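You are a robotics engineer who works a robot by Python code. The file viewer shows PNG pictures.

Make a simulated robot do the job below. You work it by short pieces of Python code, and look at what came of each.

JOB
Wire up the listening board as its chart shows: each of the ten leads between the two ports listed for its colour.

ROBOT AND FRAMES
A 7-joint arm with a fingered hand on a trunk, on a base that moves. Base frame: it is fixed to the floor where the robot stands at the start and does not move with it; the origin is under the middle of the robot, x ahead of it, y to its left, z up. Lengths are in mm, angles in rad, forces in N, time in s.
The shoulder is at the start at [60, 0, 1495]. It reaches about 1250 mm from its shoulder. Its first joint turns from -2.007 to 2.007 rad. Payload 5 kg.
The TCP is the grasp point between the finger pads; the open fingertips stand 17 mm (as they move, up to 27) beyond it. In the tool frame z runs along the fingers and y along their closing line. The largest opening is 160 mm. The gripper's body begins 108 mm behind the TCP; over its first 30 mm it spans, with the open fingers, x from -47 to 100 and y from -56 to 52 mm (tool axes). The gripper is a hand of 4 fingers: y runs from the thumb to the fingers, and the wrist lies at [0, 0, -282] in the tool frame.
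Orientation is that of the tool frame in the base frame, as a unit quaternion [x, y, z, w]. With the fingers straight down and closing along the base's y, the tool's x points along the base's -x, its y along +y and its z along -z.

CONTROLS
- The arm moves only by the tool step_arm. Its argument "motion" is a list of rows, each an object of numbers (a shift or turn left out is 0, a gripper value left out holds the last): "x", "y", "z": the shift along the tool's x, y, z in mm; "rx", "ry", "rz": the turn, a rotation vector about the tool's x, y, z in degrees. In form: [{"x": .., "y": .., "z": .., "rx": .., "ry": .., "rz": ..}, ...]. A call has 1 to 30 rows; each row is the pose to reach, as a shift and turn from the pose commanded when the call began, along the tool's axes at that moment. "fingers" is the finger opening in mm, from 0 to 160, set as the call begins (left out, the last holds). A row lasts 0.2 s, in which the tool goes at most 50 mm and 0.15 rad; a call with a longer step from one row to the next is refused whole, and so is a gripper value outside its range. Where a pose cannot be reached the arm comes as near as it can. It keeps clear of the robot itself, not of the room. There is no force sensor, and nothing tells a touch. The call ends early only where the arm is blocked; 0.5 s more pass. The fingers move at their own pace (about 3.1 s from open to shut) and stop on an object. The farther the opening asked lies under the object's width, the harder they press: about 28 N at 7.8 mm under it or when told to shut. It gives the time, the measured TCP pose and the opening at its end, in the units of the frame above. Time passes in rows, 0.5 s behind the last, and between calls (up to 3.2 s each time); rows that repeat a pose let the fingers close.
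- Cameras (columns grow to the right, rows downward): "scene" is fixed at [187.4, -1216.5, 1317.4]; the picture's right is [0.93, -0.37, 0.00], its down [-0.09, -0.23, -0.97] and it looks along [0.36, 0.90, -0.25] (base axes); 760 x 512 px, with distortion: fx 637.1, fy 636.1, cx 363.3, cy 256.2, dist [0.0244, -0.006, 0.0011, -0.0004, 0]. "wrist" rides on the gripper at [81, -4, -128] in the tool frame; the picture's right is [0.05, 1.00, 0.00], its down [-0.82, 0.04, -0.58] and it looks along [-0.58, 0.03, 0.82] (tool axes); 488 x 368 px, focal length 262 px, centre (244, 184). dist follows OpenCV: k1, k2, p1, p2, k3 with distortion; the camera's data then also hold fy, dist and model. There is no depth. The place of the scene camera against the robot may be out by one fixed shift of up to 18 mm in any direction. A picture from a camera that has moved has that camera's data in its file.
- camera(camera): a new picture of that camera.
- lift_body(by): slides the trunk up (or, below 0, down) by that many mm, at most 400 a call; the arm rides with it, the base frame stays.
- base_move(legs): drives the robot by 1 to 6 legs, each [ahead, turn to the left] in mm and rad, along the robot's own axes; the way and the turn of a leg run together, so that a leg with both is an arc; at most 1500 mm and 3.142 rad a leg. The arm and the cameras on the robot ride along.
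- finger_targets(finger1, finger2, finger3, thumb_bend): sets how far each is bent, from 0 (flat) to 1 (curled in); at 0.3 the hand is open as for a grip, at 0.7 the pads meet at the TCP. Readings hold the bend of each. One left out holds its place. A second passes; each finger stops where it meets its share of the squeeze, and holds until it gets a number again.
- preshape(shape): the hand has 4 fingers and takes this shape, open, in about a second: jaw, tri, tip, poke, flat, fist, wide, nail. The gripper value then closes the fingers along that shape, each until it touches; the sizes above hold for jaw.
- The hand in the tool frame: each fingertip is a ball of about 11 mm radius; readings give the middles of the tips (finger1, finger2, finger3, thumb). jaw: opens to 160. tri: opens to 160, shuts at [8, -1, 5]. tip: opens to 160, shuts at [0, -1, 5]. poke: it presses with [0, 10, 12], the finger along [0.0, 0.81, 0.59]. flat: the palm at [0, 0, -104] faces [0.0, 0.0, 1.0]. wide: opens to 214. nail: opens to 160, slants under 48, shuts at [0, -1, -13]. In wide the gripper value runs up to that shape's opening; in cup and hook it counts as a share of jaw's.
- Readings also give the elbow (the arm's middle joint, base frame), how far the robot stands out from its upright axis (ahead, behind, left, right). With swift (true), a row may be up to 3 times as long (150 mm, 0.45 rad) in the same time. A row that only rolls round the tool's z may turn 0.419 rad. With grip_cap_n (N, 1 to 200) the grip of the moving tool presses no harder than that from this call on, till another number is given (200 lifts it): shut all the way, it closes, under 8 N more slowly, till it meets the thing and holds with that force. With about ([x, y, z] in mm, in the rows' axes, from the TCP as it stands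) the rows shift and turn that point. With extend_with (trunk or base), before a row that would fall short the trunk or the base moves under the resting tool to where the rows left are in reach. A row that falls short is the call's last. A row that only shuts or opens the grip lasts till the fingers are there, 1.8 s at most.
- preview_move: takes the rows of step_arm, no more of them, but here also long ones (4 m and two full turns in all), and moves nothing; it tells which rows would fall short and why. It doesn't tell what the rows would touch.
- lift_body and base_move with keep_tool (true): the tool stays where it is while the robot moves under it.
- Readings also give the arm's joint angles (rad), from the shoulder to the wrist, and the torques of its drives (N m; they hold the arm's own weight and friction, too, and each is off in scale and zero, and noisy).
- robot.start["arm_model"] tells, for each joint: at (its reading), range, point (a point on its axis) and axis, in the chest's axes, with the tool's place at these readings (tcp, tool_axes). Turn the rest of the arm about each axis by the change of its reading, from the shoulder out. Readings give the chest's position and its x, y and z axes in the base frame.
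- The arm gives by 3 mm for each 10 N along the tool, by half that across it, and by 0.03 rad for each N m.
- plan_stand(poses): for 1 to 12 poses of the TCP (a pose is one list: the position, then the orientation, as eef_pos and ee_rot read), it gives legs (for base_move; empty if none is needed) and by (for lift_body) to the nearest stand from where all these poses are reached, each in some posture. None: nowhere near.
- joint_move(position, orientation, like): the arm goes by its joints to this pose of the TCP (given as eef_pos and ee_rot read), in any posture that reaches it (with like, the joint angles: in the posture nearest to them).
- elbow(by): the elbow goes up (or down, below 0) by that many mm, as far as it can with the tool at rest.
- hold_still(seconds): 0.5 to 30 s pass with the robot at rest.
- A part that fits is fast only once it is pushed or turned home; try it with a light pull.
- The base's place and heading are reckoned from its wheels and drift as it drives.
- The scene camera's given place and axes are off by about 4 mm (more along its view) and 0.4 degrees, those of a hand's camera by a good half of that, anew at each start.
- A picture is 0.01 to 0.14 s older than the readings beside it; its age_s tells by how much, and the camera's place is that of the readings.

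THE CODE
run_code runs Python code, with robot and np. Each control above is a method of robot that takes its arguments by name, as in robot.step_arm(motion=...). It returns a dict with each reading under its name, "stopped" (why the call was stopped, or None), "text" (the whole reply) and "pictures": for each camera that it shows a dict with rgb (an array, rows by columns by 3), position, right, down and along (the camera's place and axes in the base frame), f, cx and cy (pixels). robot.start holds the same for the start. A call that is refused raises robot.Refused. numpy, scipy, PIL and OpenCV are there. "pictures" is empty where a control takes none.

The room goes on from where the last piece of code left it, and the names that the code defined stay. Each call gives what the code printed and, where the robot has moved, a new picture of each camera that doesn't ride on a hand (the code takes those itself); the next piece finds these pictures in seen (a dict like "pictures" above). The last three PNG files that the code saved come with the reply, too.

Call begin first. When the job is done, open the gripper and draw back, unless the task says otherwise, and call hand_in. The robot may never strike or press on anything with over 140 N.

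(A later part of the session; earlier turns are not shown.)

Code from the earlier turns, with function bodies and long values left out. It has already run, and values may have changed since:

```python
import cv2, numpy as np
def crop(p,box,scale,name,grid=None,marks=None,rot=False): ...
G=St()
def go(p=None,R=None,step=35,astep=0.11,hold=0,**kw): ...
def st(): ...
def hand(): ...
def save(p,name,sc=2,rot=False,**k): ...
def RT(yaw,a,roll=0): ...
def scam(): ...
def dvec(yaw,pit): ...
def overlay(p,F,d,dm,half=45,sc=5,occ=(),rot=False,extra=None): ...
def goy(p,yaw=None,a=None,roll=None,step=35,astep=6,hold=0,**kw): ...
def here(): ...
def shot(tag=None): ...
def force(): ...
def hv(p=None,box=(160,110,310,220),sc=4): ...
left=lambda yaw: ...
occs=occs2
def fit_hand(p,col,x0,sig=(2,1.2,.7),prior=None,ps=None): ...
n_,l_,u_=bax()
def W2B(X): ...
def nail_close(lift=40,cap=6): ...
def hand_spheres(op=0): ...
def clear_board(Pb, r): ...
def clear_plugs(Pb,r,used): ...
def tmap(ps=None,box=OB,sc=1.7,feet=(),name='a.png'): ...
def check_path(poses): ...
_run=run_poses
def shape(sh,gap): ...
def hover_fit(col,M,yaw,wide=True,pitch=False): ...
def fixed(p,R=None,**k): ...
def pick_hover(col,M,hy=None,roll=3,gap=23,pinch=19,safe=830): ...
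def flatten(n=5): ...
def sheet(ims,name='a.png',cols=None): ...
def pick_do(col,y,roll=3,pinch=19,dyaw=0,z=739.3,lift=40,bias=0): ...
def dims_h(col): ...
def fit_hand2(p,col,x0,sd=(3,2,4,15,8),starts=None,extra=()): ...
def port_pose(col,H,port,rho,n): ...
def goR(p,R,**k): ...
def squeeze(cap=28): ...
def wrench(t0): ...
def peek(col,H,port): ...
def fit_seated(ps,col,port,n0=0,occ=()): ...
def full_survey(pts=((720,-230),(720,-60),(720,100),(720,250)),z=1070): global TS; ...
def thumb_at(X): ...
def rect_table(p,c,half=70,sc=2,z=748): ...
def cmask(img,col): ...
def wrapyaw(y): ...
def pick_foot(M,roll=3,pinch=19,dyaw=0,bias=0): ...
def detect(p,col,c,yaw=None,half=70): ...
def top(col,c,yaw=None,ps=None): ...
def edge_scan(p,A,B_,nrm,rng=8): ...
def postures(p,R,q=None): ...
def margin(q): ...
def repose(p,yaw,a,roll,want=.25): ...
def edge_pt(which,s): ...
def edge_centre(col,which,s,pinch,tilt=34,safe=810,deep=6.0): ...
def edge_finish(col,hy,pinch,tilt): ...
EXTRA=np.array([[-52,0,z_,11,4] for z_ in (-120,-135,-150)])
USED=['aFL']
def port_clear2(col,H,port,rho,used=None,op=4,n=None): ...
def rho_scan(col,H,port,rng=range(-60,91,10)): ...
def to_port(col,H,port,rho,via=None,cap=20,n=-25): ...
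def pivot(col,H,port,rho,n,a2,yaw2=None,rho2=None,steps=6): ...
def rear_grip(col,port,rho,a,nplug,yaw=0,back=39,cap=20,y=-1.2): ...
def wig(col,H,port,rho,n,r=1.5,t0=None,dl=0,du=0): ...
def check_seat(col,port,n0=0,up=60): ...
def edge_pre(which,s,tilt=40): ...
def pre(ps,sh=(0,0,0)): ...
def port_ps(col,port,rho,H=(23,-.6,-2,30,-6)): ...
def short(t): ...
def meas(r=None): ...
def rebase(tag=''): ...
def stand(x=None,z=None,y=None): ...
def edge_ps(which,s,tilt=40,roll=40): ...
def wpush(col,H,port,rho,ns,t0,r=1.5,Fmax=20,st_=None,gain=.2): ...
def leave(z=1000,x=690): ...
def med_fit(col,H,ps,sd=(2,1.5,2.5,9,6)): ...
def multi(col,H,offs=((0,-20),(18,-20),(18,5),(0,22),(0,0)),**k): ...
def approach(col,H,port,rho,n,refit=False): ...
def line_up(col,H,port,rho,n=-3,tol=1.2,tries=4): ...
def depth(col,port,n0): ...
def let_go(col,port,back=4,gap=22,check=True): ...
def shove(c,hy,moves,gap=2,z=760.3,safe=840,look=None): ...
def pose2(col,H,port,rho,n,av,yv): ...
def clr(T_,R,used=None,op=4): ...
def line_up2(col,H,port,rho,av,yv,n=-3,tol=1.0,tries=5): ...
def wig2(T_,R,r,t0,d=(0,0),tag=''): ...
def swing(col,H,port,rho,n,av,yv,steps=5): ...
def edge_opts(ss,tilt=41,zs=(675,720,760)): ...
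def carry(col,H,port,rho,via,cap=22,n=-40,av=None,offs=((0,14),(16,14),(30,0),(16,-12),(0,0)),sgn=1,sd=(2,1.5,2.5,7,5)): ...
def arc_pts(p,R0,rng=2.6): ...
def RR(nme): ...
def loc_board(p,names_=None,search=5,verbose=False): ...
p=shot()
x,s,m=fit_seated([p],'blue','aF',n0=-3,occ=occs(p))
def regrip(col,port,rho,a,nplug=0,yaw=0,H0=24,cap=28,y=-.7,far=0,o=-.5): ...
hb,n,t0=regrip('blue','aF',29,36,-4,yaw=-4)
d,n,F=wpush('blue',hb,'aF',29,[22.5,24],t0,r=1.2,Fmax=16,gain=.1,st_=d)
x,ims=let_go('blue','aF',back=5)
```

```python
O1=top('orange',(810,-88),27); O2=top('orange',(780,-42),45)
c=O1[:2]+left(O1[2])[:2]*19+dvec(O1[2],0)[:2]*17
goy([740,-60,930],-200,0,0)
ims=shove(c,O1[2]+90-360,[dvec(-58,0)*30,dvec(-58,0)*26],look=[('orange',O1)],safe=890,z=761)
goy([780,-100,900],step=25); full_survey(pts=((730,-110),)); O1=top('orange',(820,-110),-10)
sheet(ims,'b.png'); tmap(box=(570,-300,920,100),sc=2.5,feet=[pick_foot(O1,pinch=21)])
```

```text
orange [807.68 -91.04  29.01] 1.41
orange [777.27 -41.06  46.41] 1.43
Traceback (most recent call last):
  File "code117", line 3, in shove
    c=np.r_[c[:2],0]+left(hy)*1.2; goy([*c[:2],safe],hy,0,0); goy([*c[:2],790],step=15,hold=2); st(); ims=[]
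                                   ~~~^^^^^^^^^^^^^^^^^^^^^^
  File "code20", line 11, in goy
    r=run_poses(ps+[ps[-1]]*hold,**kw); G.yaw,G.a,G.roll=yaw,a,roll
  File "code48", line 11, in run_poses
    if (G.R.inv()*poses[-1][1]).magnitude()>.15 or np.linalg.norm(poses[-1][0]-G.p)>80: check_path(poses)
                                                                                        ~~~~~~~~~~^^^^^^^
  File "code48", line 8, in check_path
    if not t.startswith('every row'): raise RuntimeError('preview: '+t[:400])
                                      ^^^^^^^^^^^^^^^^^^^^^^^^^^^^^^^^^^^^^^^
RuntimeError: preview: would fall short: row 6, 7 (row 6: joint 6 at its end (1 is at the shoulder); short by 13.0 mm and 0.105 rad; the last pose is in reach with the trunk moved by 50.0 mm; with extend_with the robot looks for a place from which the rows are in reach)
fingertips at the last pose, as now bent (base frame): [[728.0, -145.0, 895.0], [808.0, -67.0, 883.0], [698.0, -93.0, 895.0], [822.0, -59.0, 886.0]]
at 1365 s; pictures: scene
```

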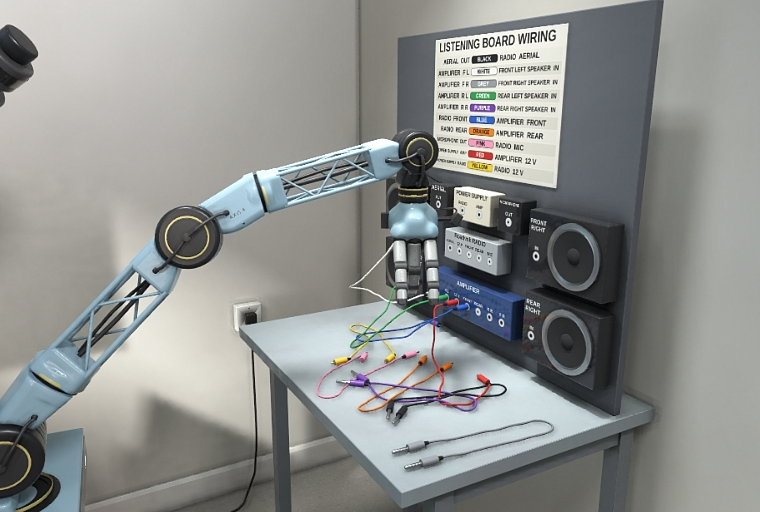

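```python
stand(z=780)
ims=shove(c,O1[2]+90-360,[dvec(-58,0)*30,dvec(-58,0)*26],look=[('orange',O1)],safe=880,z=761)
goy([760,-100,900],step=25); full_survey(pts=((730,-110),)); O1=top('orange',(820,-110),-10)
sheet(ims,'b.png'); tmap(box=(570,-300,920,100),sc=2.5,feet=[pick_foot(O1,pinch=21)])
```

```text
trunk kept to [-0.  -0.1 -0.7] [ 0.34 -0.06 -0.04] [-102.6, -1.0, 0.001] 779.0 None
t 1372.3 pos [813.5 -67.7 790.1] err [ 0.72 -5.58 -1.87] rerr(deg) [ 0.16  0.04 -0.03] gap 0.2 q [-0.103, 0.859, -0.438, 0.864, 0.332, 1.475, 2.409]
orange [809.33 -91.85  29.15] 1.21
down [-0.54  1.07 -1.3 ]
down [1.06 0.47 0.4 ]
orange [ 813.31 -102.24   12.01] 1.42
at 1385 s; pictures: scene, b.png, a.png
```

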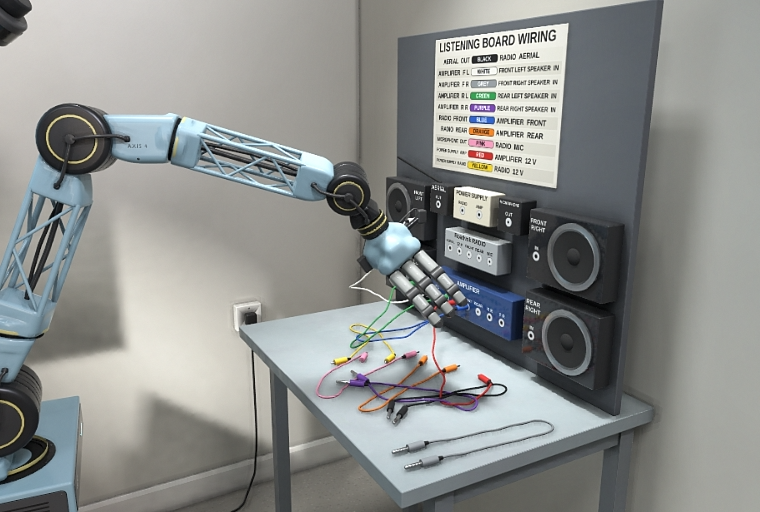

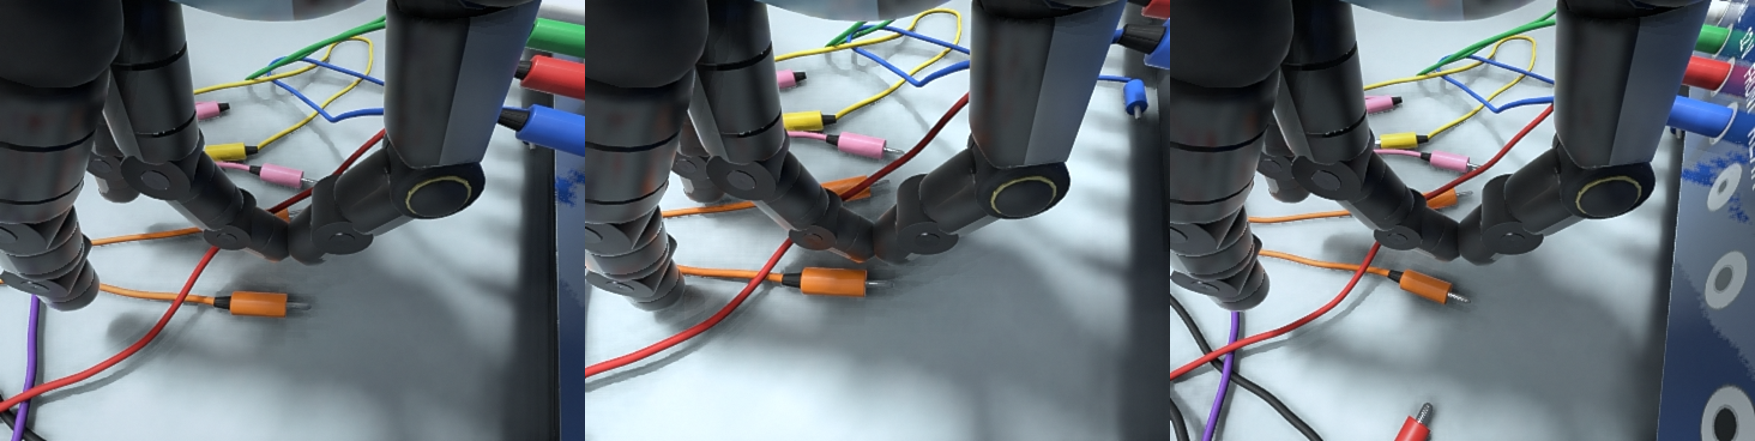

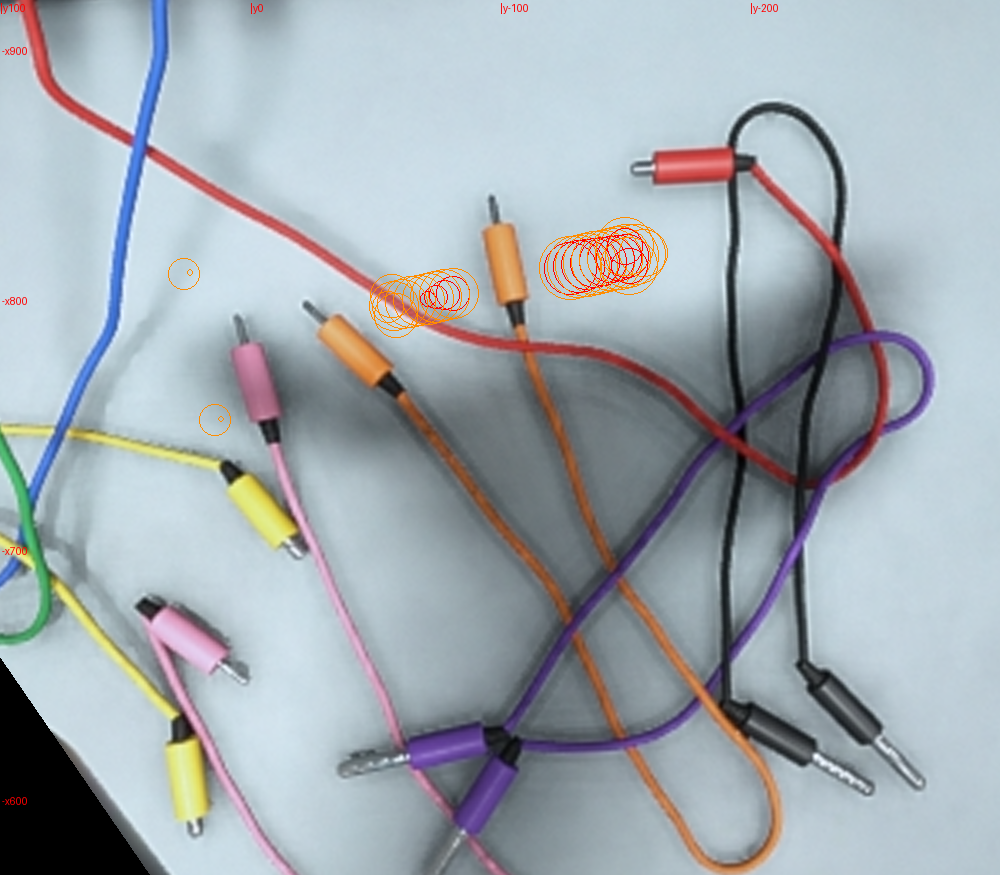

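```python
def zero_off(): G.p=G.p+G.off; G.off=np.zeros(3)
zero_off()
goy([740,-100,910],-90,0,3); shape('nail',23); goy([790,-100,880],4,0,3)
y,s,im,p=pick_hover('orange',O1,hy=O1[2]-8,pinch=20,safe=860); st()
assert s>.7
h,s,im2=pick_do('orange',y,pinch=20,dyaw=-8)
sheet([im,im2,save(shot(),None,1.3,rot=True)])
```

```text
hover orange [ 813.73 -102.09   12.41] 0.95 moved [0.41 0.15]
t 1401.3 pos [ 809.6 -100.6  767. ] err [-0.03  0.85  0.08] rerr(deg) [ 0.33 -0.09 -0.11] gap 23.2 q [0.257, 0.855, 0.286, 0.888, -0.159, 1.429, -1.679]
down [-1.69 -1.15  0.5 ] [  0.11 -44.08   3.28 -18.38  -0.34   0.03   0.34]
nail gap 6.2 bend [0.17, 0.73, 0.26, 0.59] tips [[30.7, 104.1, 0.1], [0.4, 12.8, -12.8], [-30.4, 95.0, 3.8], [0.2, -17.4, -13.0]]
inhand [-10.49  -0.53  -4.16 -23.57   4.6 ] 1.21
at 1412 s; pictures: scene, a.png
```

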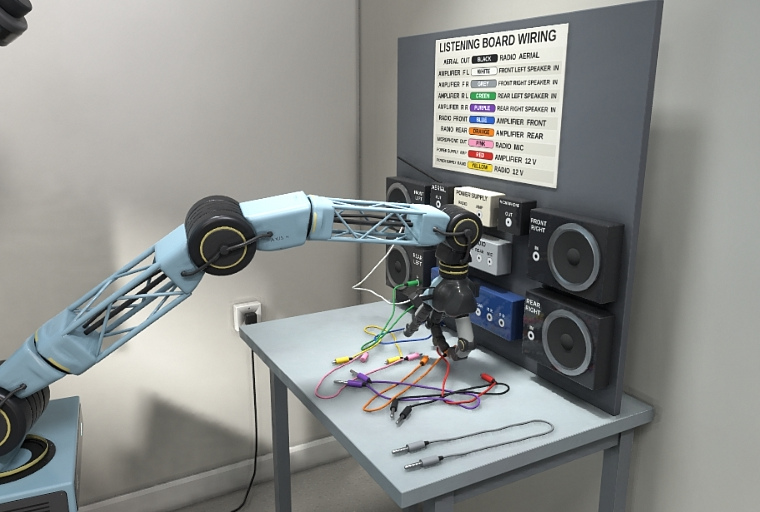

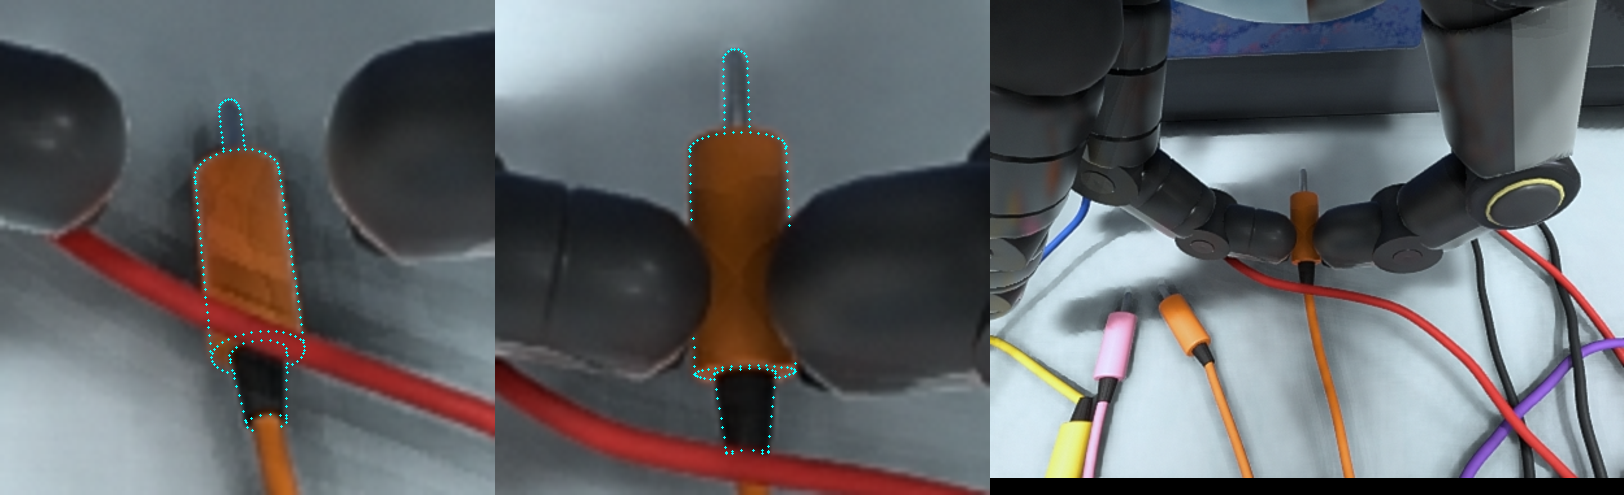

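```python
goy(here()+[28,-22,-6],step=6,hold=1); ims=[save(shot(),None,1.3,rot=True)]
goy(here()+[0,-15,6],-35,0,3,step=6,astep=4,hold=1); p=shot(); h,s,m=fit_hand(p,'orange',h,sig=(1.5,1,.7)); print(h,s); ims.append(save(p,None,1.3,rot=True))
sheet(ims+[crop(scam(),(380,310,530,430),4,None)])
```

```text
!! stopped None err [-9.08  6.8  -1.92] 0.133
t: 1416.3
eef_pos: [827.3, -131.1, 776.2]
ee_rot: [0.238, 0.971, 0.018, 0.02]
finger_gap: 122.9
shape: fingers
bend: [0.07, 0.73, 0.07, 0.59]
fingertips: [[30.0, 116.7, -8.5], [0.4, 12.8, -12.8], [-29.9, 117.9, -9.6], [0.2, -17.4, -13.0]]
joint angles: [0.232, 0.874, 0.182, 0.819, -0.11, 1.414, -1.194]
joint torques: [14.76, -49.6, -5.37, -33.02, -2.51, -9.42, 4.49]
elbow: [357.7, -84.4, 1065.4]
joints allow a turn about the tool's z of: [4.363, -2.094]
trunk travel left (down, up): [-135.0, 855.0]
robot x, y, heading: [-102.7, -1.0, 0.001]
stands out: [1030.0, 310.0, 350.0, 350.0]
chest position: [-106.1, 0.5, 777.9]
chest axes: [[1.0, -0.0002, 0.0012], [0.0002, 1.0, -0.0008], [-0.0012, 0.0008, 1.0]]
Traceback (most recent call last):
  File "code146", line 2, in <module>
    goy(here()+[0,-15,6],-35,0,3,step=6,astep=4,hold=1); p=shot(); h,s,m=fit_hand(p,'orange',h,sig=(1.5,1,.7)); print(h,s); ims.append(save(p,None,1.3,rot=True))
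    ~~~^^^^^^^^^^^^^^^^^^^^^^^^^^^^^^^^^^^^^^^^^^^^^^^^
  File "code20", line 11, in goy
    r=run_poses(ps+[ps[-1]]*hold,**kw); G.yaw,G.a,G.roll=yaw,a,roll
  File "code48", line 12, in run_poses
    return _run(poses,**kw)
  File "code3", line 36, in run_poses
    raise RuntimeError('move fell short')
RuntimeError: move fell short
at 1416 s; pictures: scene
```

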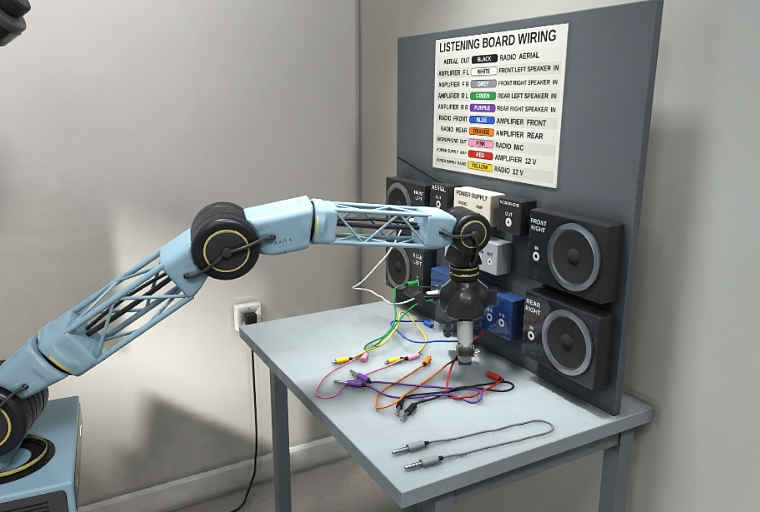

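```python
pm,Rm=meas(); G.p=pm-np.array([-9.08,6.8,-1.92]); G.R=RT(-35,0,3); G.yaw,G.a,G.roll=-35,0,3
ps=[(G.p+np.array([-20,0,0])*t,RT(-35+25*t,0,3)) for t in np.linspace(0,1,6)[1:]]
_run(ps+[ps[-1]]*2); G.yaw=-10; st(); print(force()); hand()
p=shot(); h,s,m=fit_hand(p,'orange',h,sig=(1.5,1,.7)); print(h,s)
sheet([overlay(p,*m,half=55,sc=4,occ=occs(p),rot=True),save(p,None,1.3,rot=True),crop(scam(),(380,280,530,430),4,None)])
```

```text
t 1418.2 pos [ 816.2 -139.1  778.6] err [-0.58 -0.2   0.48] rerr(deg) [-0.01 -0.07 -0.45] gap 122.2 q [0.272, 0.874, 0.244, 0.819, -0.136, 1.459, -1.491]
[ -0.76 -46.99   3.62 -19.84   0.1    0.01   0.14]
fingers gap 122.2 bend [0.07, 0.73, 0.0, 0.59] tips [[30.0, 116.7, -8.5], [0.4, 12.8, -12.8], [-29.8, 126.5, -16.1], [-0.2, -15.8, -14.3]]
[ -9.2   -0.35  -5.58 -22.54   4.56] 1.1529959317409668
at 1418 s; pictures: scene, a.png
```

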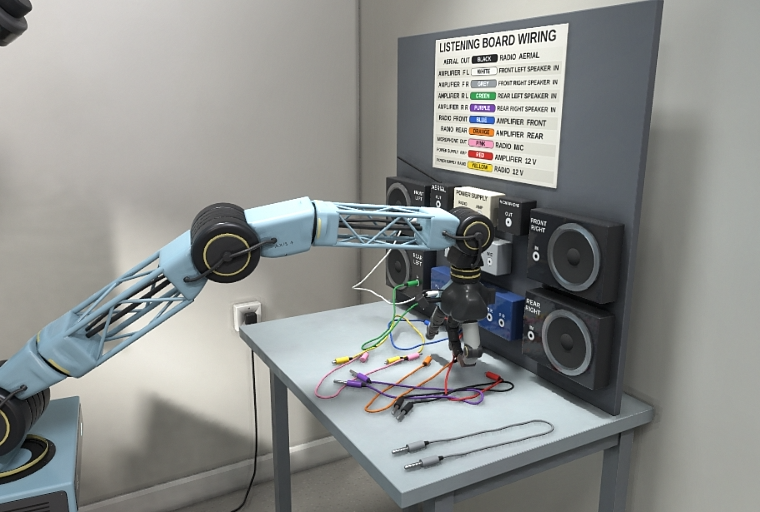

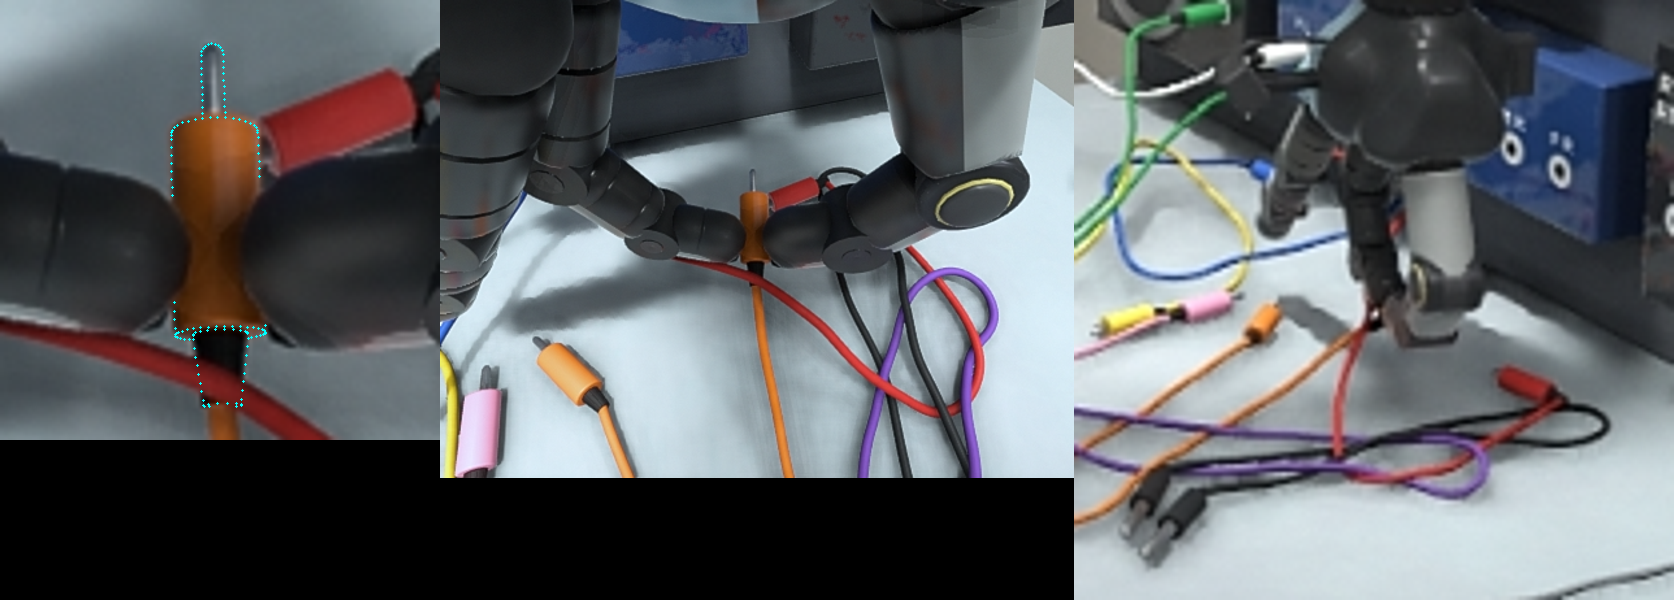

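```python
def guard(poses):
    S=np.vstack([hand_spheres(0),hand_spheres(4),EXTRA]); sh=G.last['shape']
    if sh in ('tip','wide'): S=np.vstack([S,S[S[:,4]<2]+[0,0,16,0,0]])
    worst=99
    for T_,R in poses[::max(1,len(poses)//15)]+[poses[-1]]:
        Pb=W2B(np.array(T_)+G.off+R.apply(S[:,:3]))
        if (Pb[:,0]+S[:,3]).max()<-50: continue
        c=min(clear_board(Pb,S[:,3]).min(),clear_plugs(Pb,S[:,3],USED).min()+2); worst=min(worst,c)
    return worst
G.margin=1.0
def run_poses(poses,**kw):
    w=guard(list(poses))
    if w<G.margin and w<guard([(G.p,G.R)])-.3: raise RuntimeError('guard: board clearance %.1f'%w)
    if (G.R.inv()*poses[-1][1]).magnitude()>.15 or np.linalg.norm(poses[-1][0]-G.p)>80: check_path(poses)
    return _run(poses,**kw)
print(guard([(np.array([836.4,-137.9,778.1]),RT(-35,0,3))]),guard([(G.p,G.R)]))
flatten()
goy([750,-145,785],step=8); goy([735,-150,790],-83,0,5,step=8,astep=5); ims=[save(shot(),None,1.3,rot=True)]
goy([660,-160,795],step=8,hold=1); p=shot(); h,s,m=fit_hand(p,'orange',h,sig=(1.5,1,.7)); print(h,s)
sheet(ims+[save(p,None,1.3,rot=True),crop(scam(),(340,300,530,440),3,None)])
```

```text
-14.590996198546918 26.932784160325184
[-10.63  -1.07  -3.3  -25.96  -1.77] 1.4684467684787297
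at 1431 s; pictures: scene, a.png
```

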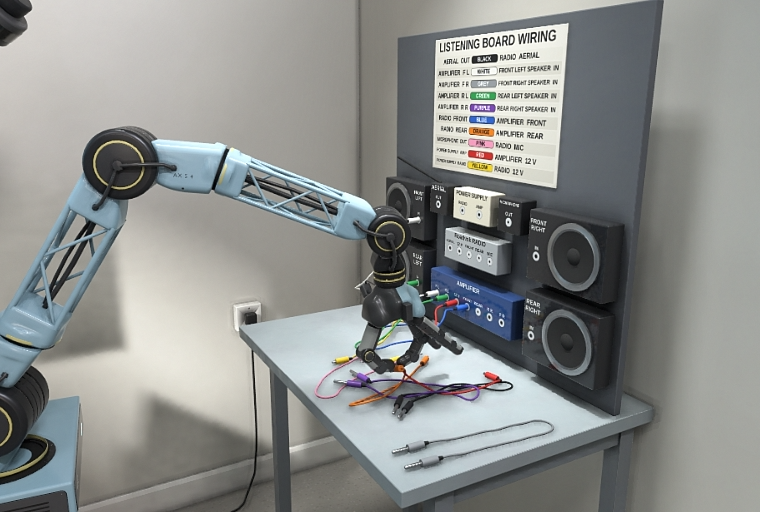

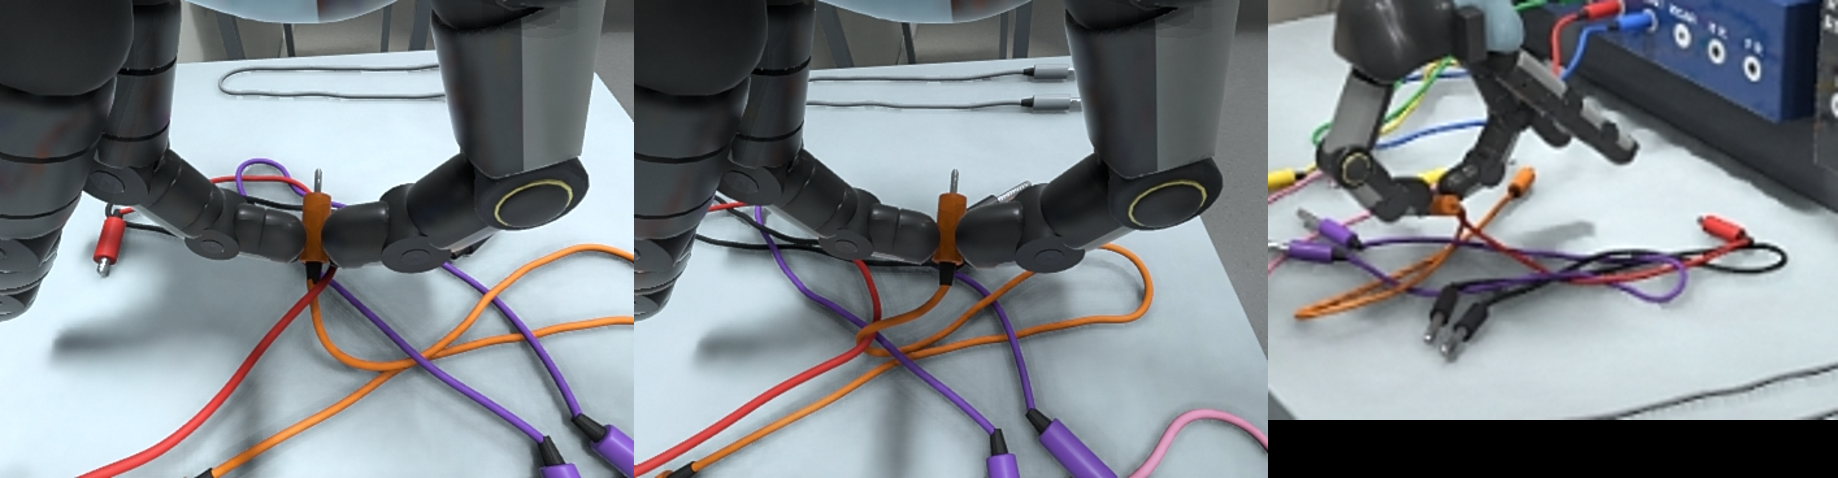

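```python
def guard(poses):
    S=np.vstack([hand_spheres(0),hand_spheres(4),EXTRA]); sh=G.last['shape']
    if sh in ('tip','wide'): S=np.vstack([S,S[S[:,4]<2]+[0,0,16,0,0]])
    worst=99
    for T_,R in poses[::max(1,len(poses)//15)]+[poses[-1]]:
        Pb=W2B(np.array(T_)+G.off+R.apply(S[:,:3]))
        if (Pb[:,0]+S[:,3]).max()<-80: continue
        Pb[:,2]=np.maximum(Pb[:,2],-103+S[:,3]+4)
        c=min(clear_board(Pb,S[:,3]).min(),clear_plugs(Pb,S[:,3],USED).min()+2); worst=min(worst,c)
    return worst
goy([580,-170,785],step=7,hold=1); p=shot(); h,s,m=fit_hand(p,'orange',h,sig=(1.5,1,.7)); print(h,s)
stand(z=675); edge_opts((-100,-130,-160),zs=(675,))
sheet([save(p,None,1.3,rot=True),crop(scam(),(320,300,530,440),3,None)])
```

```text
[-11.41  -1.05  -2.58 -28.26  -2.26] 1.4975353792464747
trunk kept to [-0.6  1.1  1.1] [ 0.19 -0.02 -0.26] [-102.6, -1.0, 0.001] 680.3 None
675 [(-100, 'ok'), (-130, 'ok'), (-160, 'ok')]
at 1436 s; pictures: scene, a.png
```

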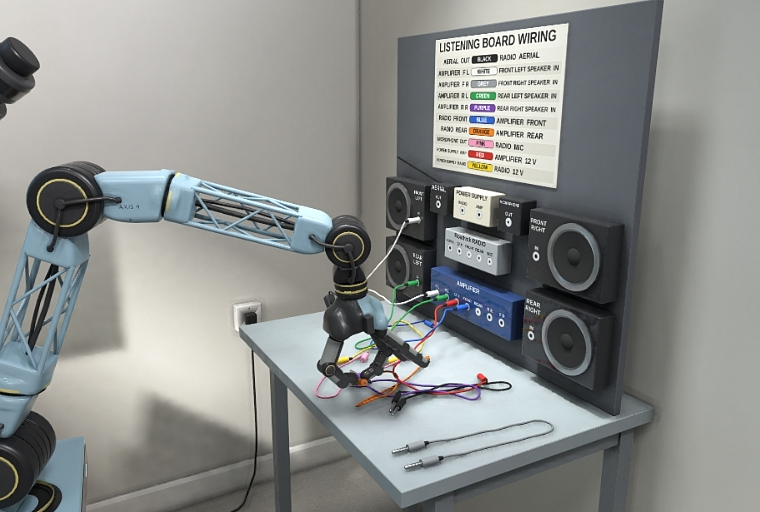

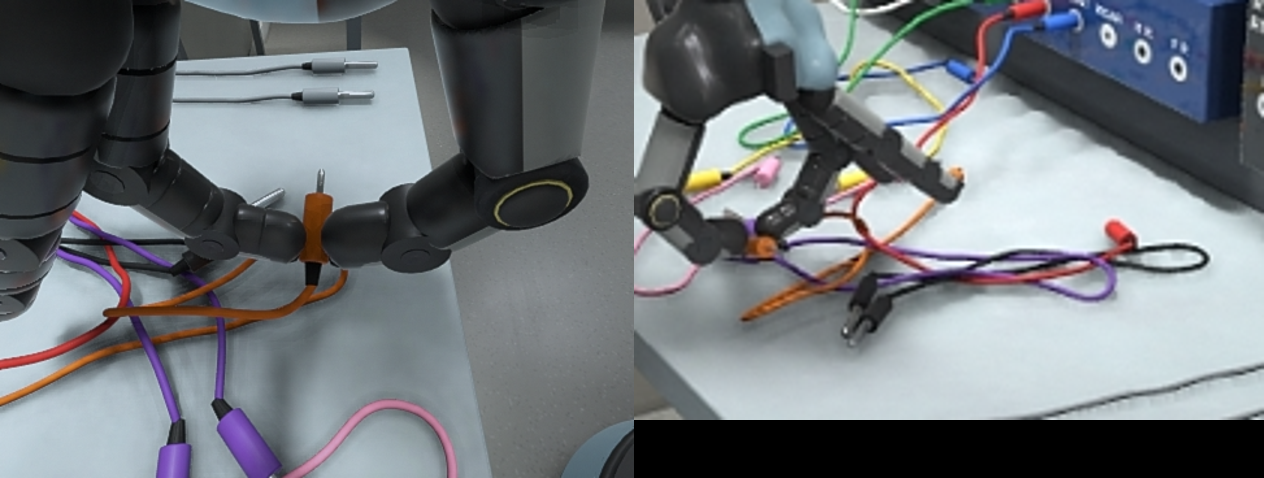

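```python
H,ims=edge_centre('orange','F',-130,22,tilt=41,safe=785,deep=6.5)
rho_scan('orange',H,'aR',range(20,51,3))
sheet(ims)
```

```text
t 1439.6 pos [ 498.6 -181.9  755.6] err [-0.25  0.48  0.17] rerr(deg) [ 0.23 -0.32 -0.17] gap 122.0 q [0.337, -0.08, -0.162, 2.217, 0.784, 0.541, -1.203]
edge scan [-1.2 -3.2 -2.8  0.4  1.6  1.4  0.8  0.8  1.4]
press -1.187441804394869
eased 0.8005802766057983 11.7
gap 9.7
inhand [21.73 -4.22  3.51 34.36 -8.33] 0.54 | alt [(np.float64(0.53), [21.8, -3.7, 1.9, 24.0, -3.7])]
[(20, (3.6, 0, 2.1, 1)), (23, (3.6, 0, 4.0, 1)), (26, (3.6, 0, 5.8, 1)), (29, (3.6, 0, 7.5, 1)), (32, (3.6, 0, 9.2, 1)), (35, (3.6, 0, 10.8, 1)), (38, (3.6, 0, 12.3, 1)), (41, (3.6, 0, 13.7, 1)), (44, (3.6, 0, 15.1, 1)), (47, (3.6, 0, 16.4, 1)), (50, (3.6, 0, 17.5, 1))]
at 1455 s; pictures: scene, a.png
```

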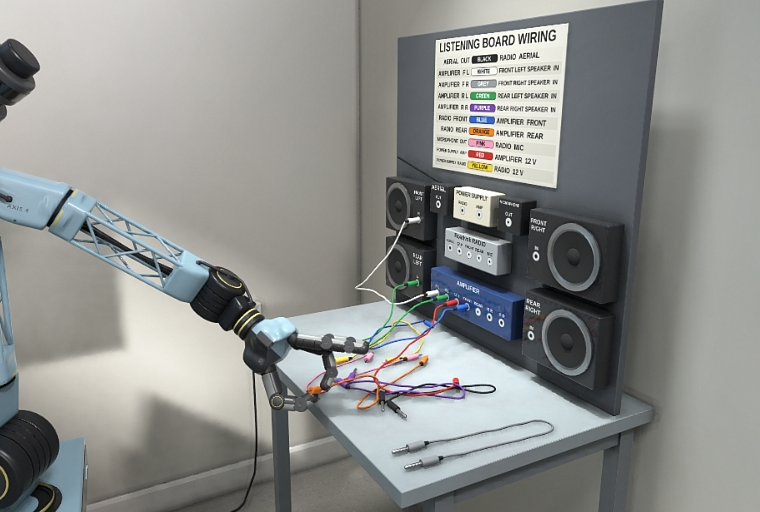

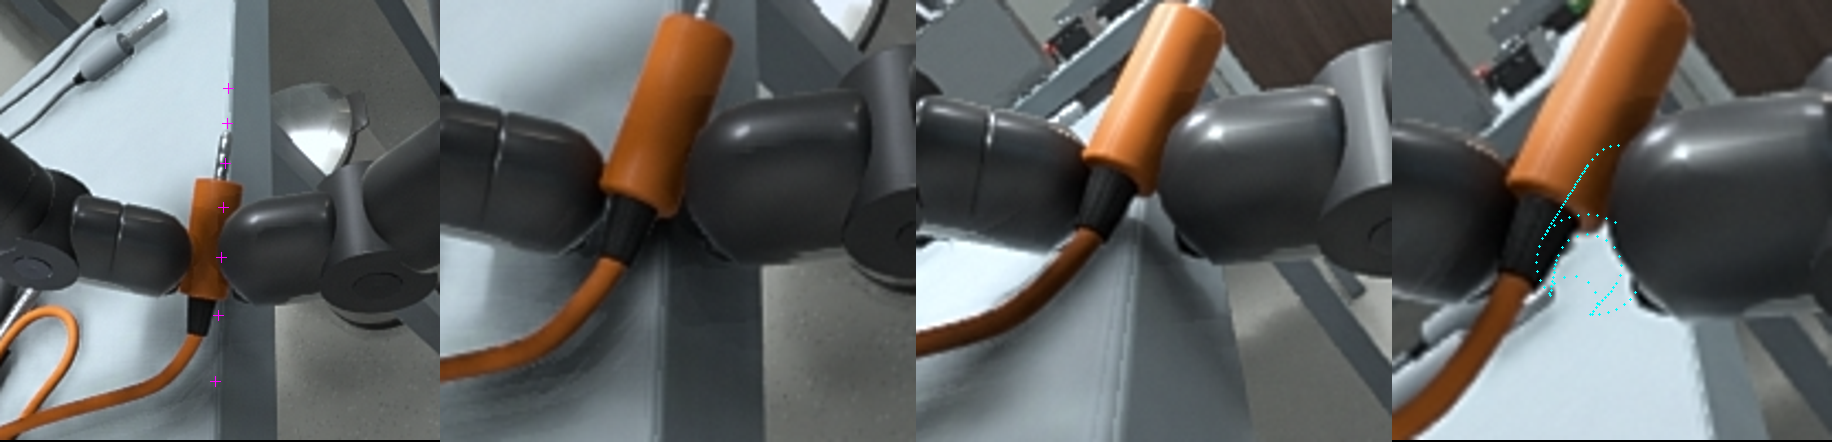

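```python
p=shot(); hand()
H,s,m=fit_hand2(p,'orange',[29,0,-1,-12,-12],sd=(3,2,4,14,8))
sheet([overlay(p,*m,half=55,sc=5,occ=occs(p),rot=True),save(p,None,1.5,rot=True)])
```

```text
fingers gap 124.0 bend [0.08, 0.72, 0.14, 0.58] tips [[30.4, 118.2, -11.3], [0.4, 14.7, -11.1], [-30.3, 108.8, -1.6], [-0.2, -16.7, -14.0]]
inhand [ 28.54   1.39  -3.11 -14.36 -20.7 ] 1.35 | alt []
at 1455 s; pictures: a.png
```

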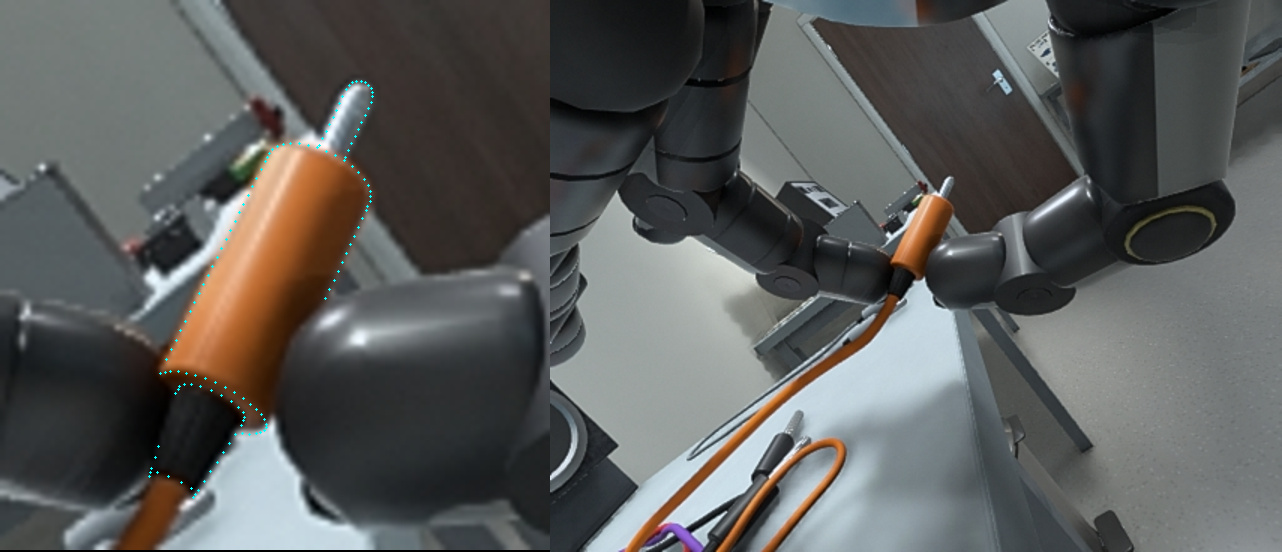

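```python
goy(here()+[35,-20,10],a=10,roll=15,step=8,astep=4); goy([575,-255,800],-75,0,3,step=8,astep=4,hold=1)
p=shot(); H,s,m=fit_hand2(p,'orange',H,sd=(2,2,3,10,8))
sheet([save(p,None,1.7,rot=True),crop(scam(),(320,320,530,460),4.4,None)])
```

```text
inhand [ 29.02   1.59  -2.16 -12.78 -20.77] 1.37 | alt []
at 1460 s; pictures: scene, a.png
```

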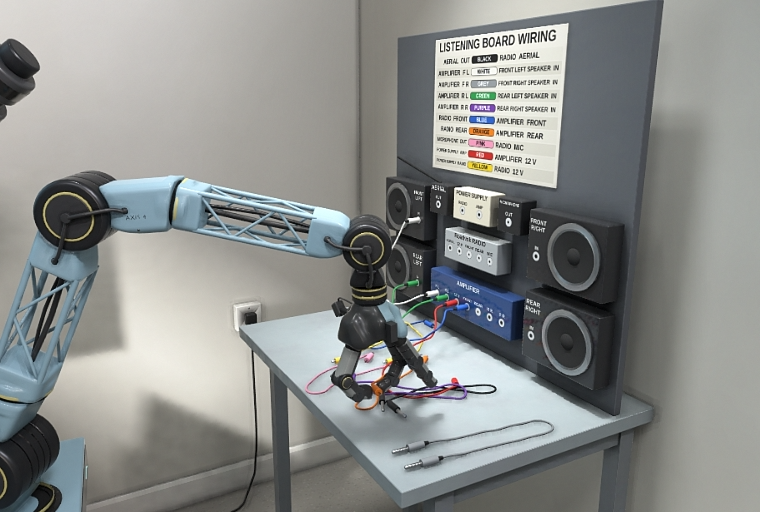

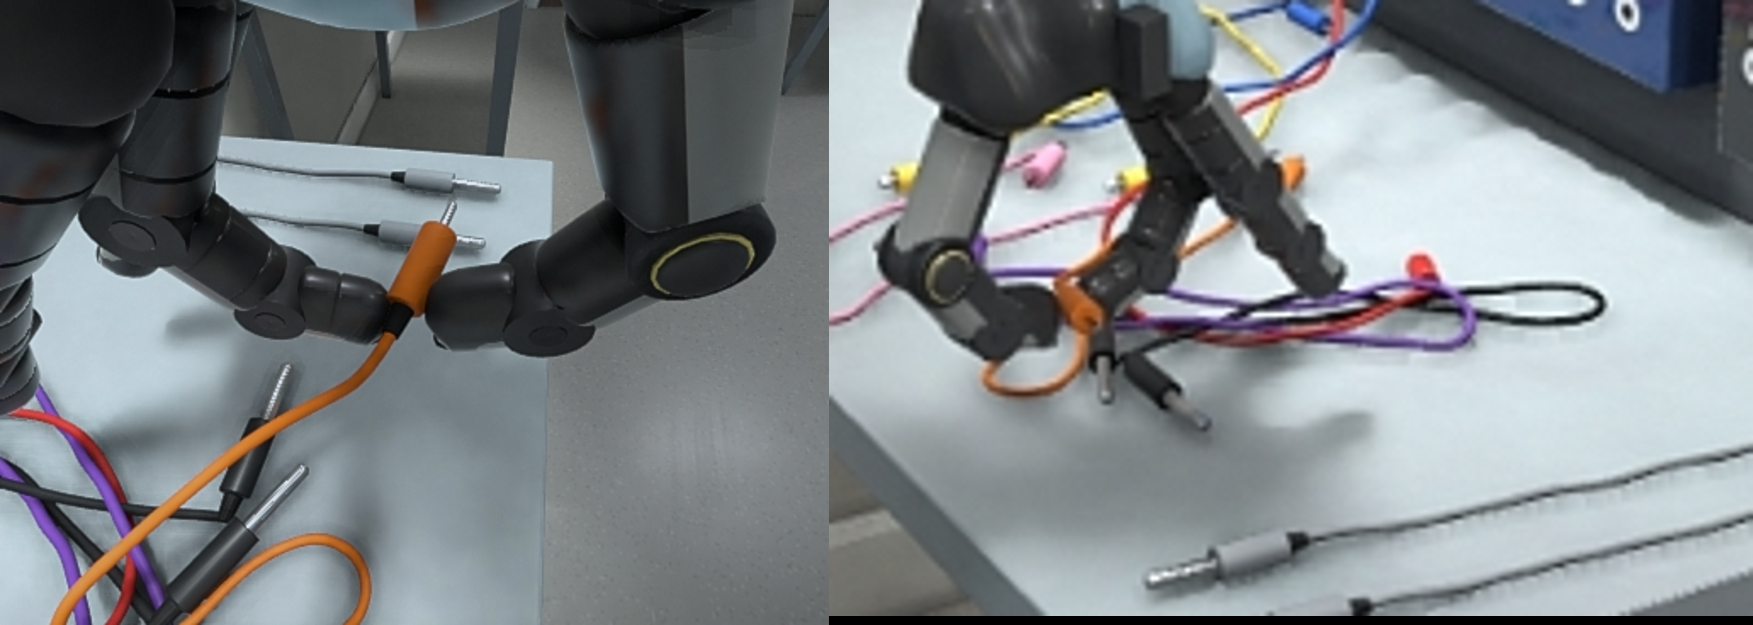

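```python
goy([665,-283,790],-75,0,3,step=8,hold=1); ims=[save(shot(),None,1.3,rot=True)]
goy([665,-283,755],step=7,hold=1); fixed([665,-283,741.5],step=4,hold=1); st()
go(fingers=23,grip_cap_n=200,hold=4); ims.append(save(shot(),None,1.3,rot=True))
go(G.p+[0,0,26],step=8,hold=2); p=shot(); 
y,s,m=detect(p,'orange',(662,-297),None,half=45)[0]; print(y,s)
sheet(ims+[save(p,None,1.3,rot=True)])
```

```text
t 1465.3 pos [ 665.6 -283.1  742.1] err [-0.74 -0.5  -0.62] rerr(deg) [-0.02 -0.27 -0.46] gap 123.4 q [0.442, 0.539, 0.084, 1.257, -0.012, 1.302, -0.623]
[ 664.64 -288.73 -103.52] 1.0658264351291662
at 1469 s; pictures: scene, a.png
```

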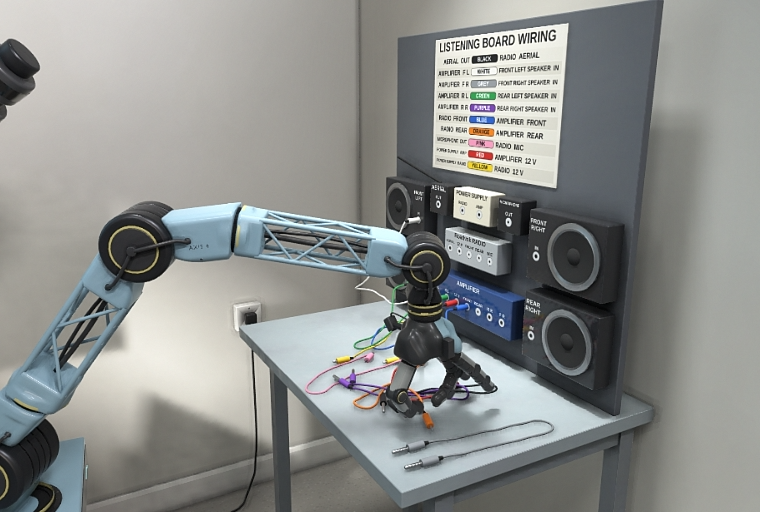

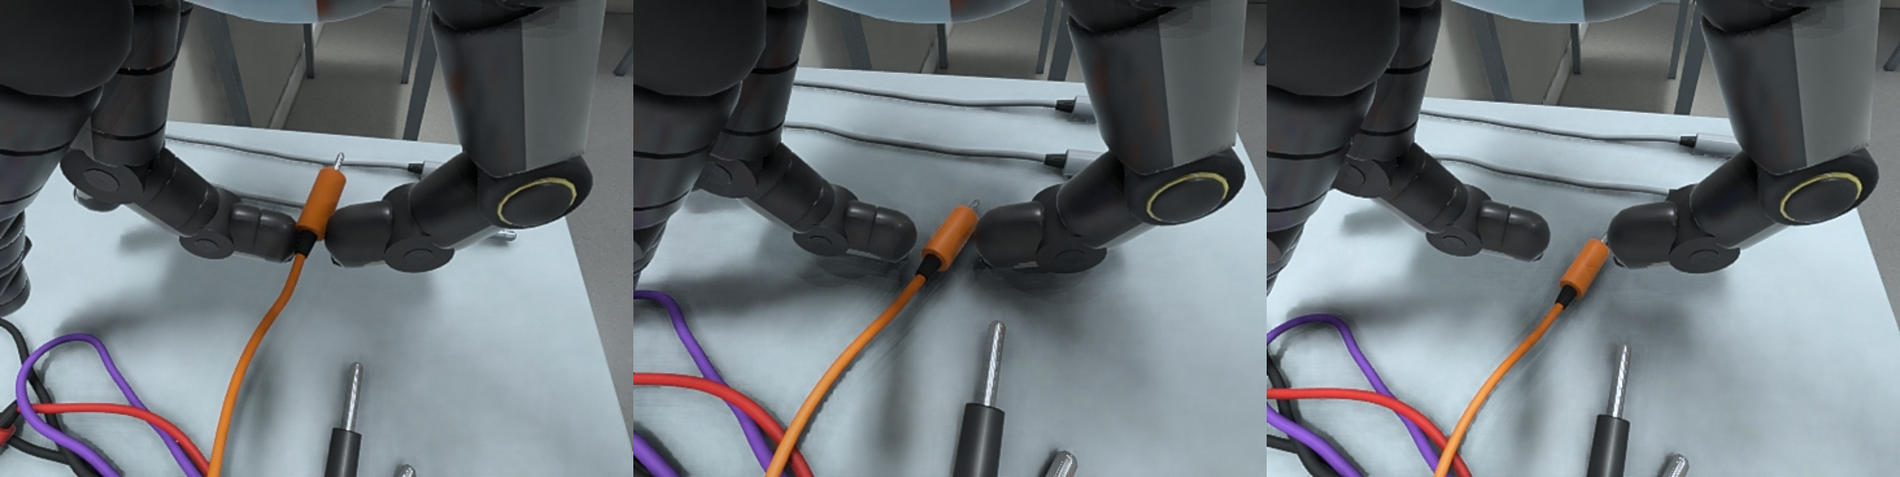

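```python
def pick_tilt(col,y,a=22,roll=4,pinch=21,dyaw=0,zc=752.8,lift=35,cap=6,bias=0,look=True):
    hy=y[2]+dyaw; hy+=360*round((G.yaw-hy)/360); R=RT(hy,a,roll); ims=[]
    def tcp(y,z): return np.r_[y[:2]-dvec(y[2],0)[:2]*(pinch-15)+left(hy)[:2]*bias,z]-R.apply([0,-1.5,-13])
    goy(tcp(y,780),hy,a,roll,step=10,astep=4,hold=2)
    if look:
        y,s,im,p=hover_fit(col,y,y[2],wide=False); ims.append(im); assert s>.6
    goy(tcp(y,767),step=8,hold=1); t0=force(); T_=tcp(y,zc); fixed(T_,step=5,hold=1); print('down',meas()[0]-T_,wrench(t0).round(0)); ims.append(hv(box=(170,110,310,240),sc=3.4))
    nail_close(lift,cap); flatten()
    p=shot(); G.tips=p['tips']; H,s,m=fit_hand2(p,col,[pinch+2,-1.5,7,a*.6,0],sd=(3,2,4,14,6))
    return H,ims+[overlay(p,*m,half=50,sc=4.4,occ=occs(p),rot=True)]
zero_off()
H,ims=pick_tilt('orange',y); sheet(ims)
```

```text
hover orange [ 663.18 -293.16 -100.19] 0.99 moved [-1.47 -4.43]
down [-0.57  0.84  0.62] [ 1. -0. -4.]
nail gap 6.4 bend [0.17, 0.73, 0.17, 0.59] tips [[29.7, 106.9, -1.3], [0.0, 13.5, -12.0], [-29.9, 107.1, -1.9], [0.2, -17.6, -13.4]]
inhand [19.97 -1.39  8.58 28.06 -0.58] 1.29 | alt [(np.float64(0.95), [20.3, -0.8, 9.6, 11.2, 1.1])]
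at 1481 s; pictures: scene, a.png
```

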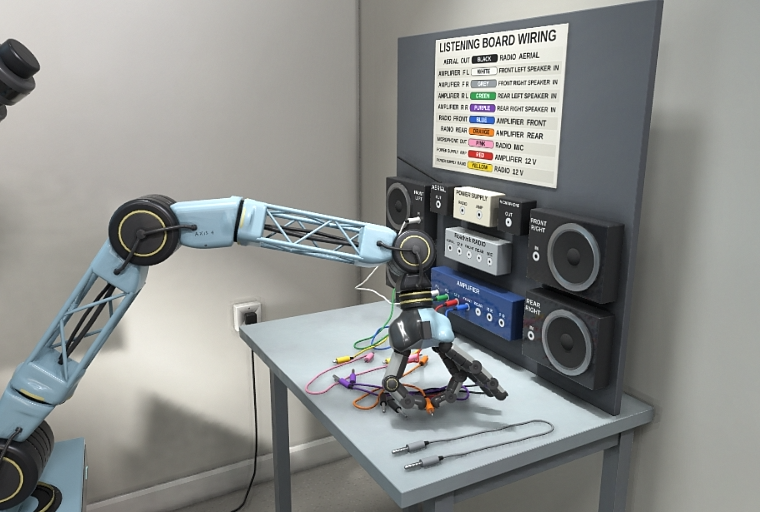

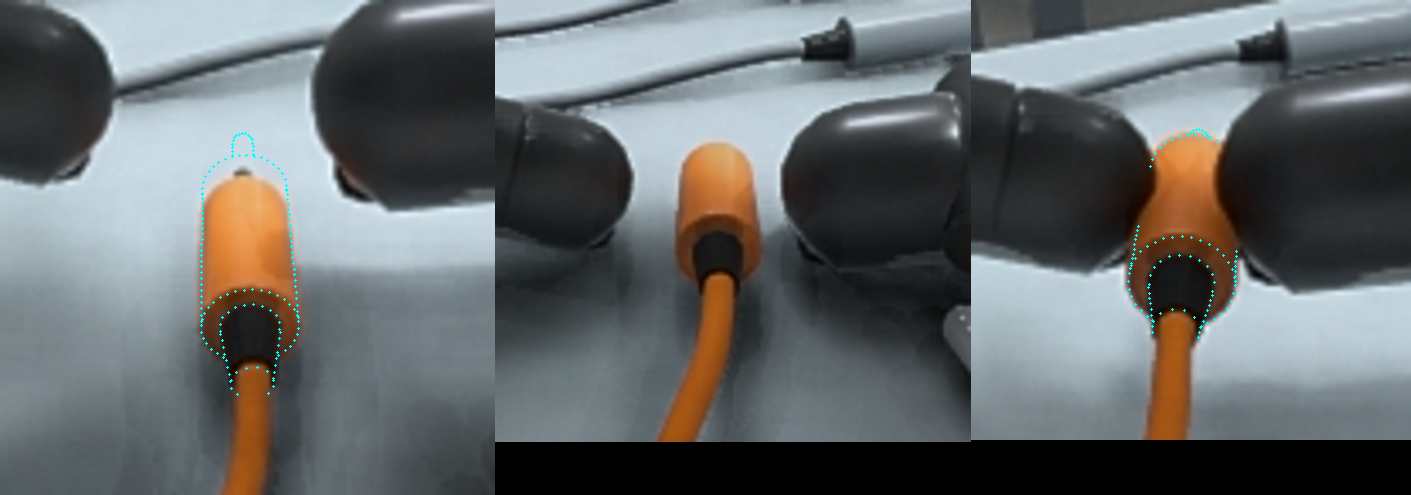

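```python
def refit(col,H,sd=(2,1.5,3,10,6)):
    p=shot(); G.tips=p['tips']; H,s,m=fit_hand2(p,col,H,sd=sd); return H,overlay(p,*m,half=42,sc=5,occ=occs(p),rot=True)
goy(here()+[0,0,4],a=10,step=5); squeeze(12); H1,i1=refit('orange',H)
goy([715,-215,800],-30,18,8,step=8,astep=4,hold=1); H2,i2=refit('orange',H1)
sheet([i1,i2,save(shot(),None,1.3,rot=True)])
```

```text
gap 0.4
fingers gap 123.6 bend [0.03, 0.76, 0.01, 0.86] tips [[29.4, 124.2, -14.7], [0.5, 5.6, -11.3], [-29.5, 125.7, -16.1], [1.1, -11.0, -14.1]]
inhand [20.42 -2.74  8.03 24.9   3.15] 0.38 | alt [(np.float64(0.34), [20.4, -0.5, 9.2, 22.3, 6.8])]
inhand [20.84 -2.93  8.62 17.96 -3.77] 0.62 | alt [(np.float64(0.59), [21.3, -2.0, 8.1, 24.6, 8.8])]
at 1493 s; pictures: scene, a.png
```

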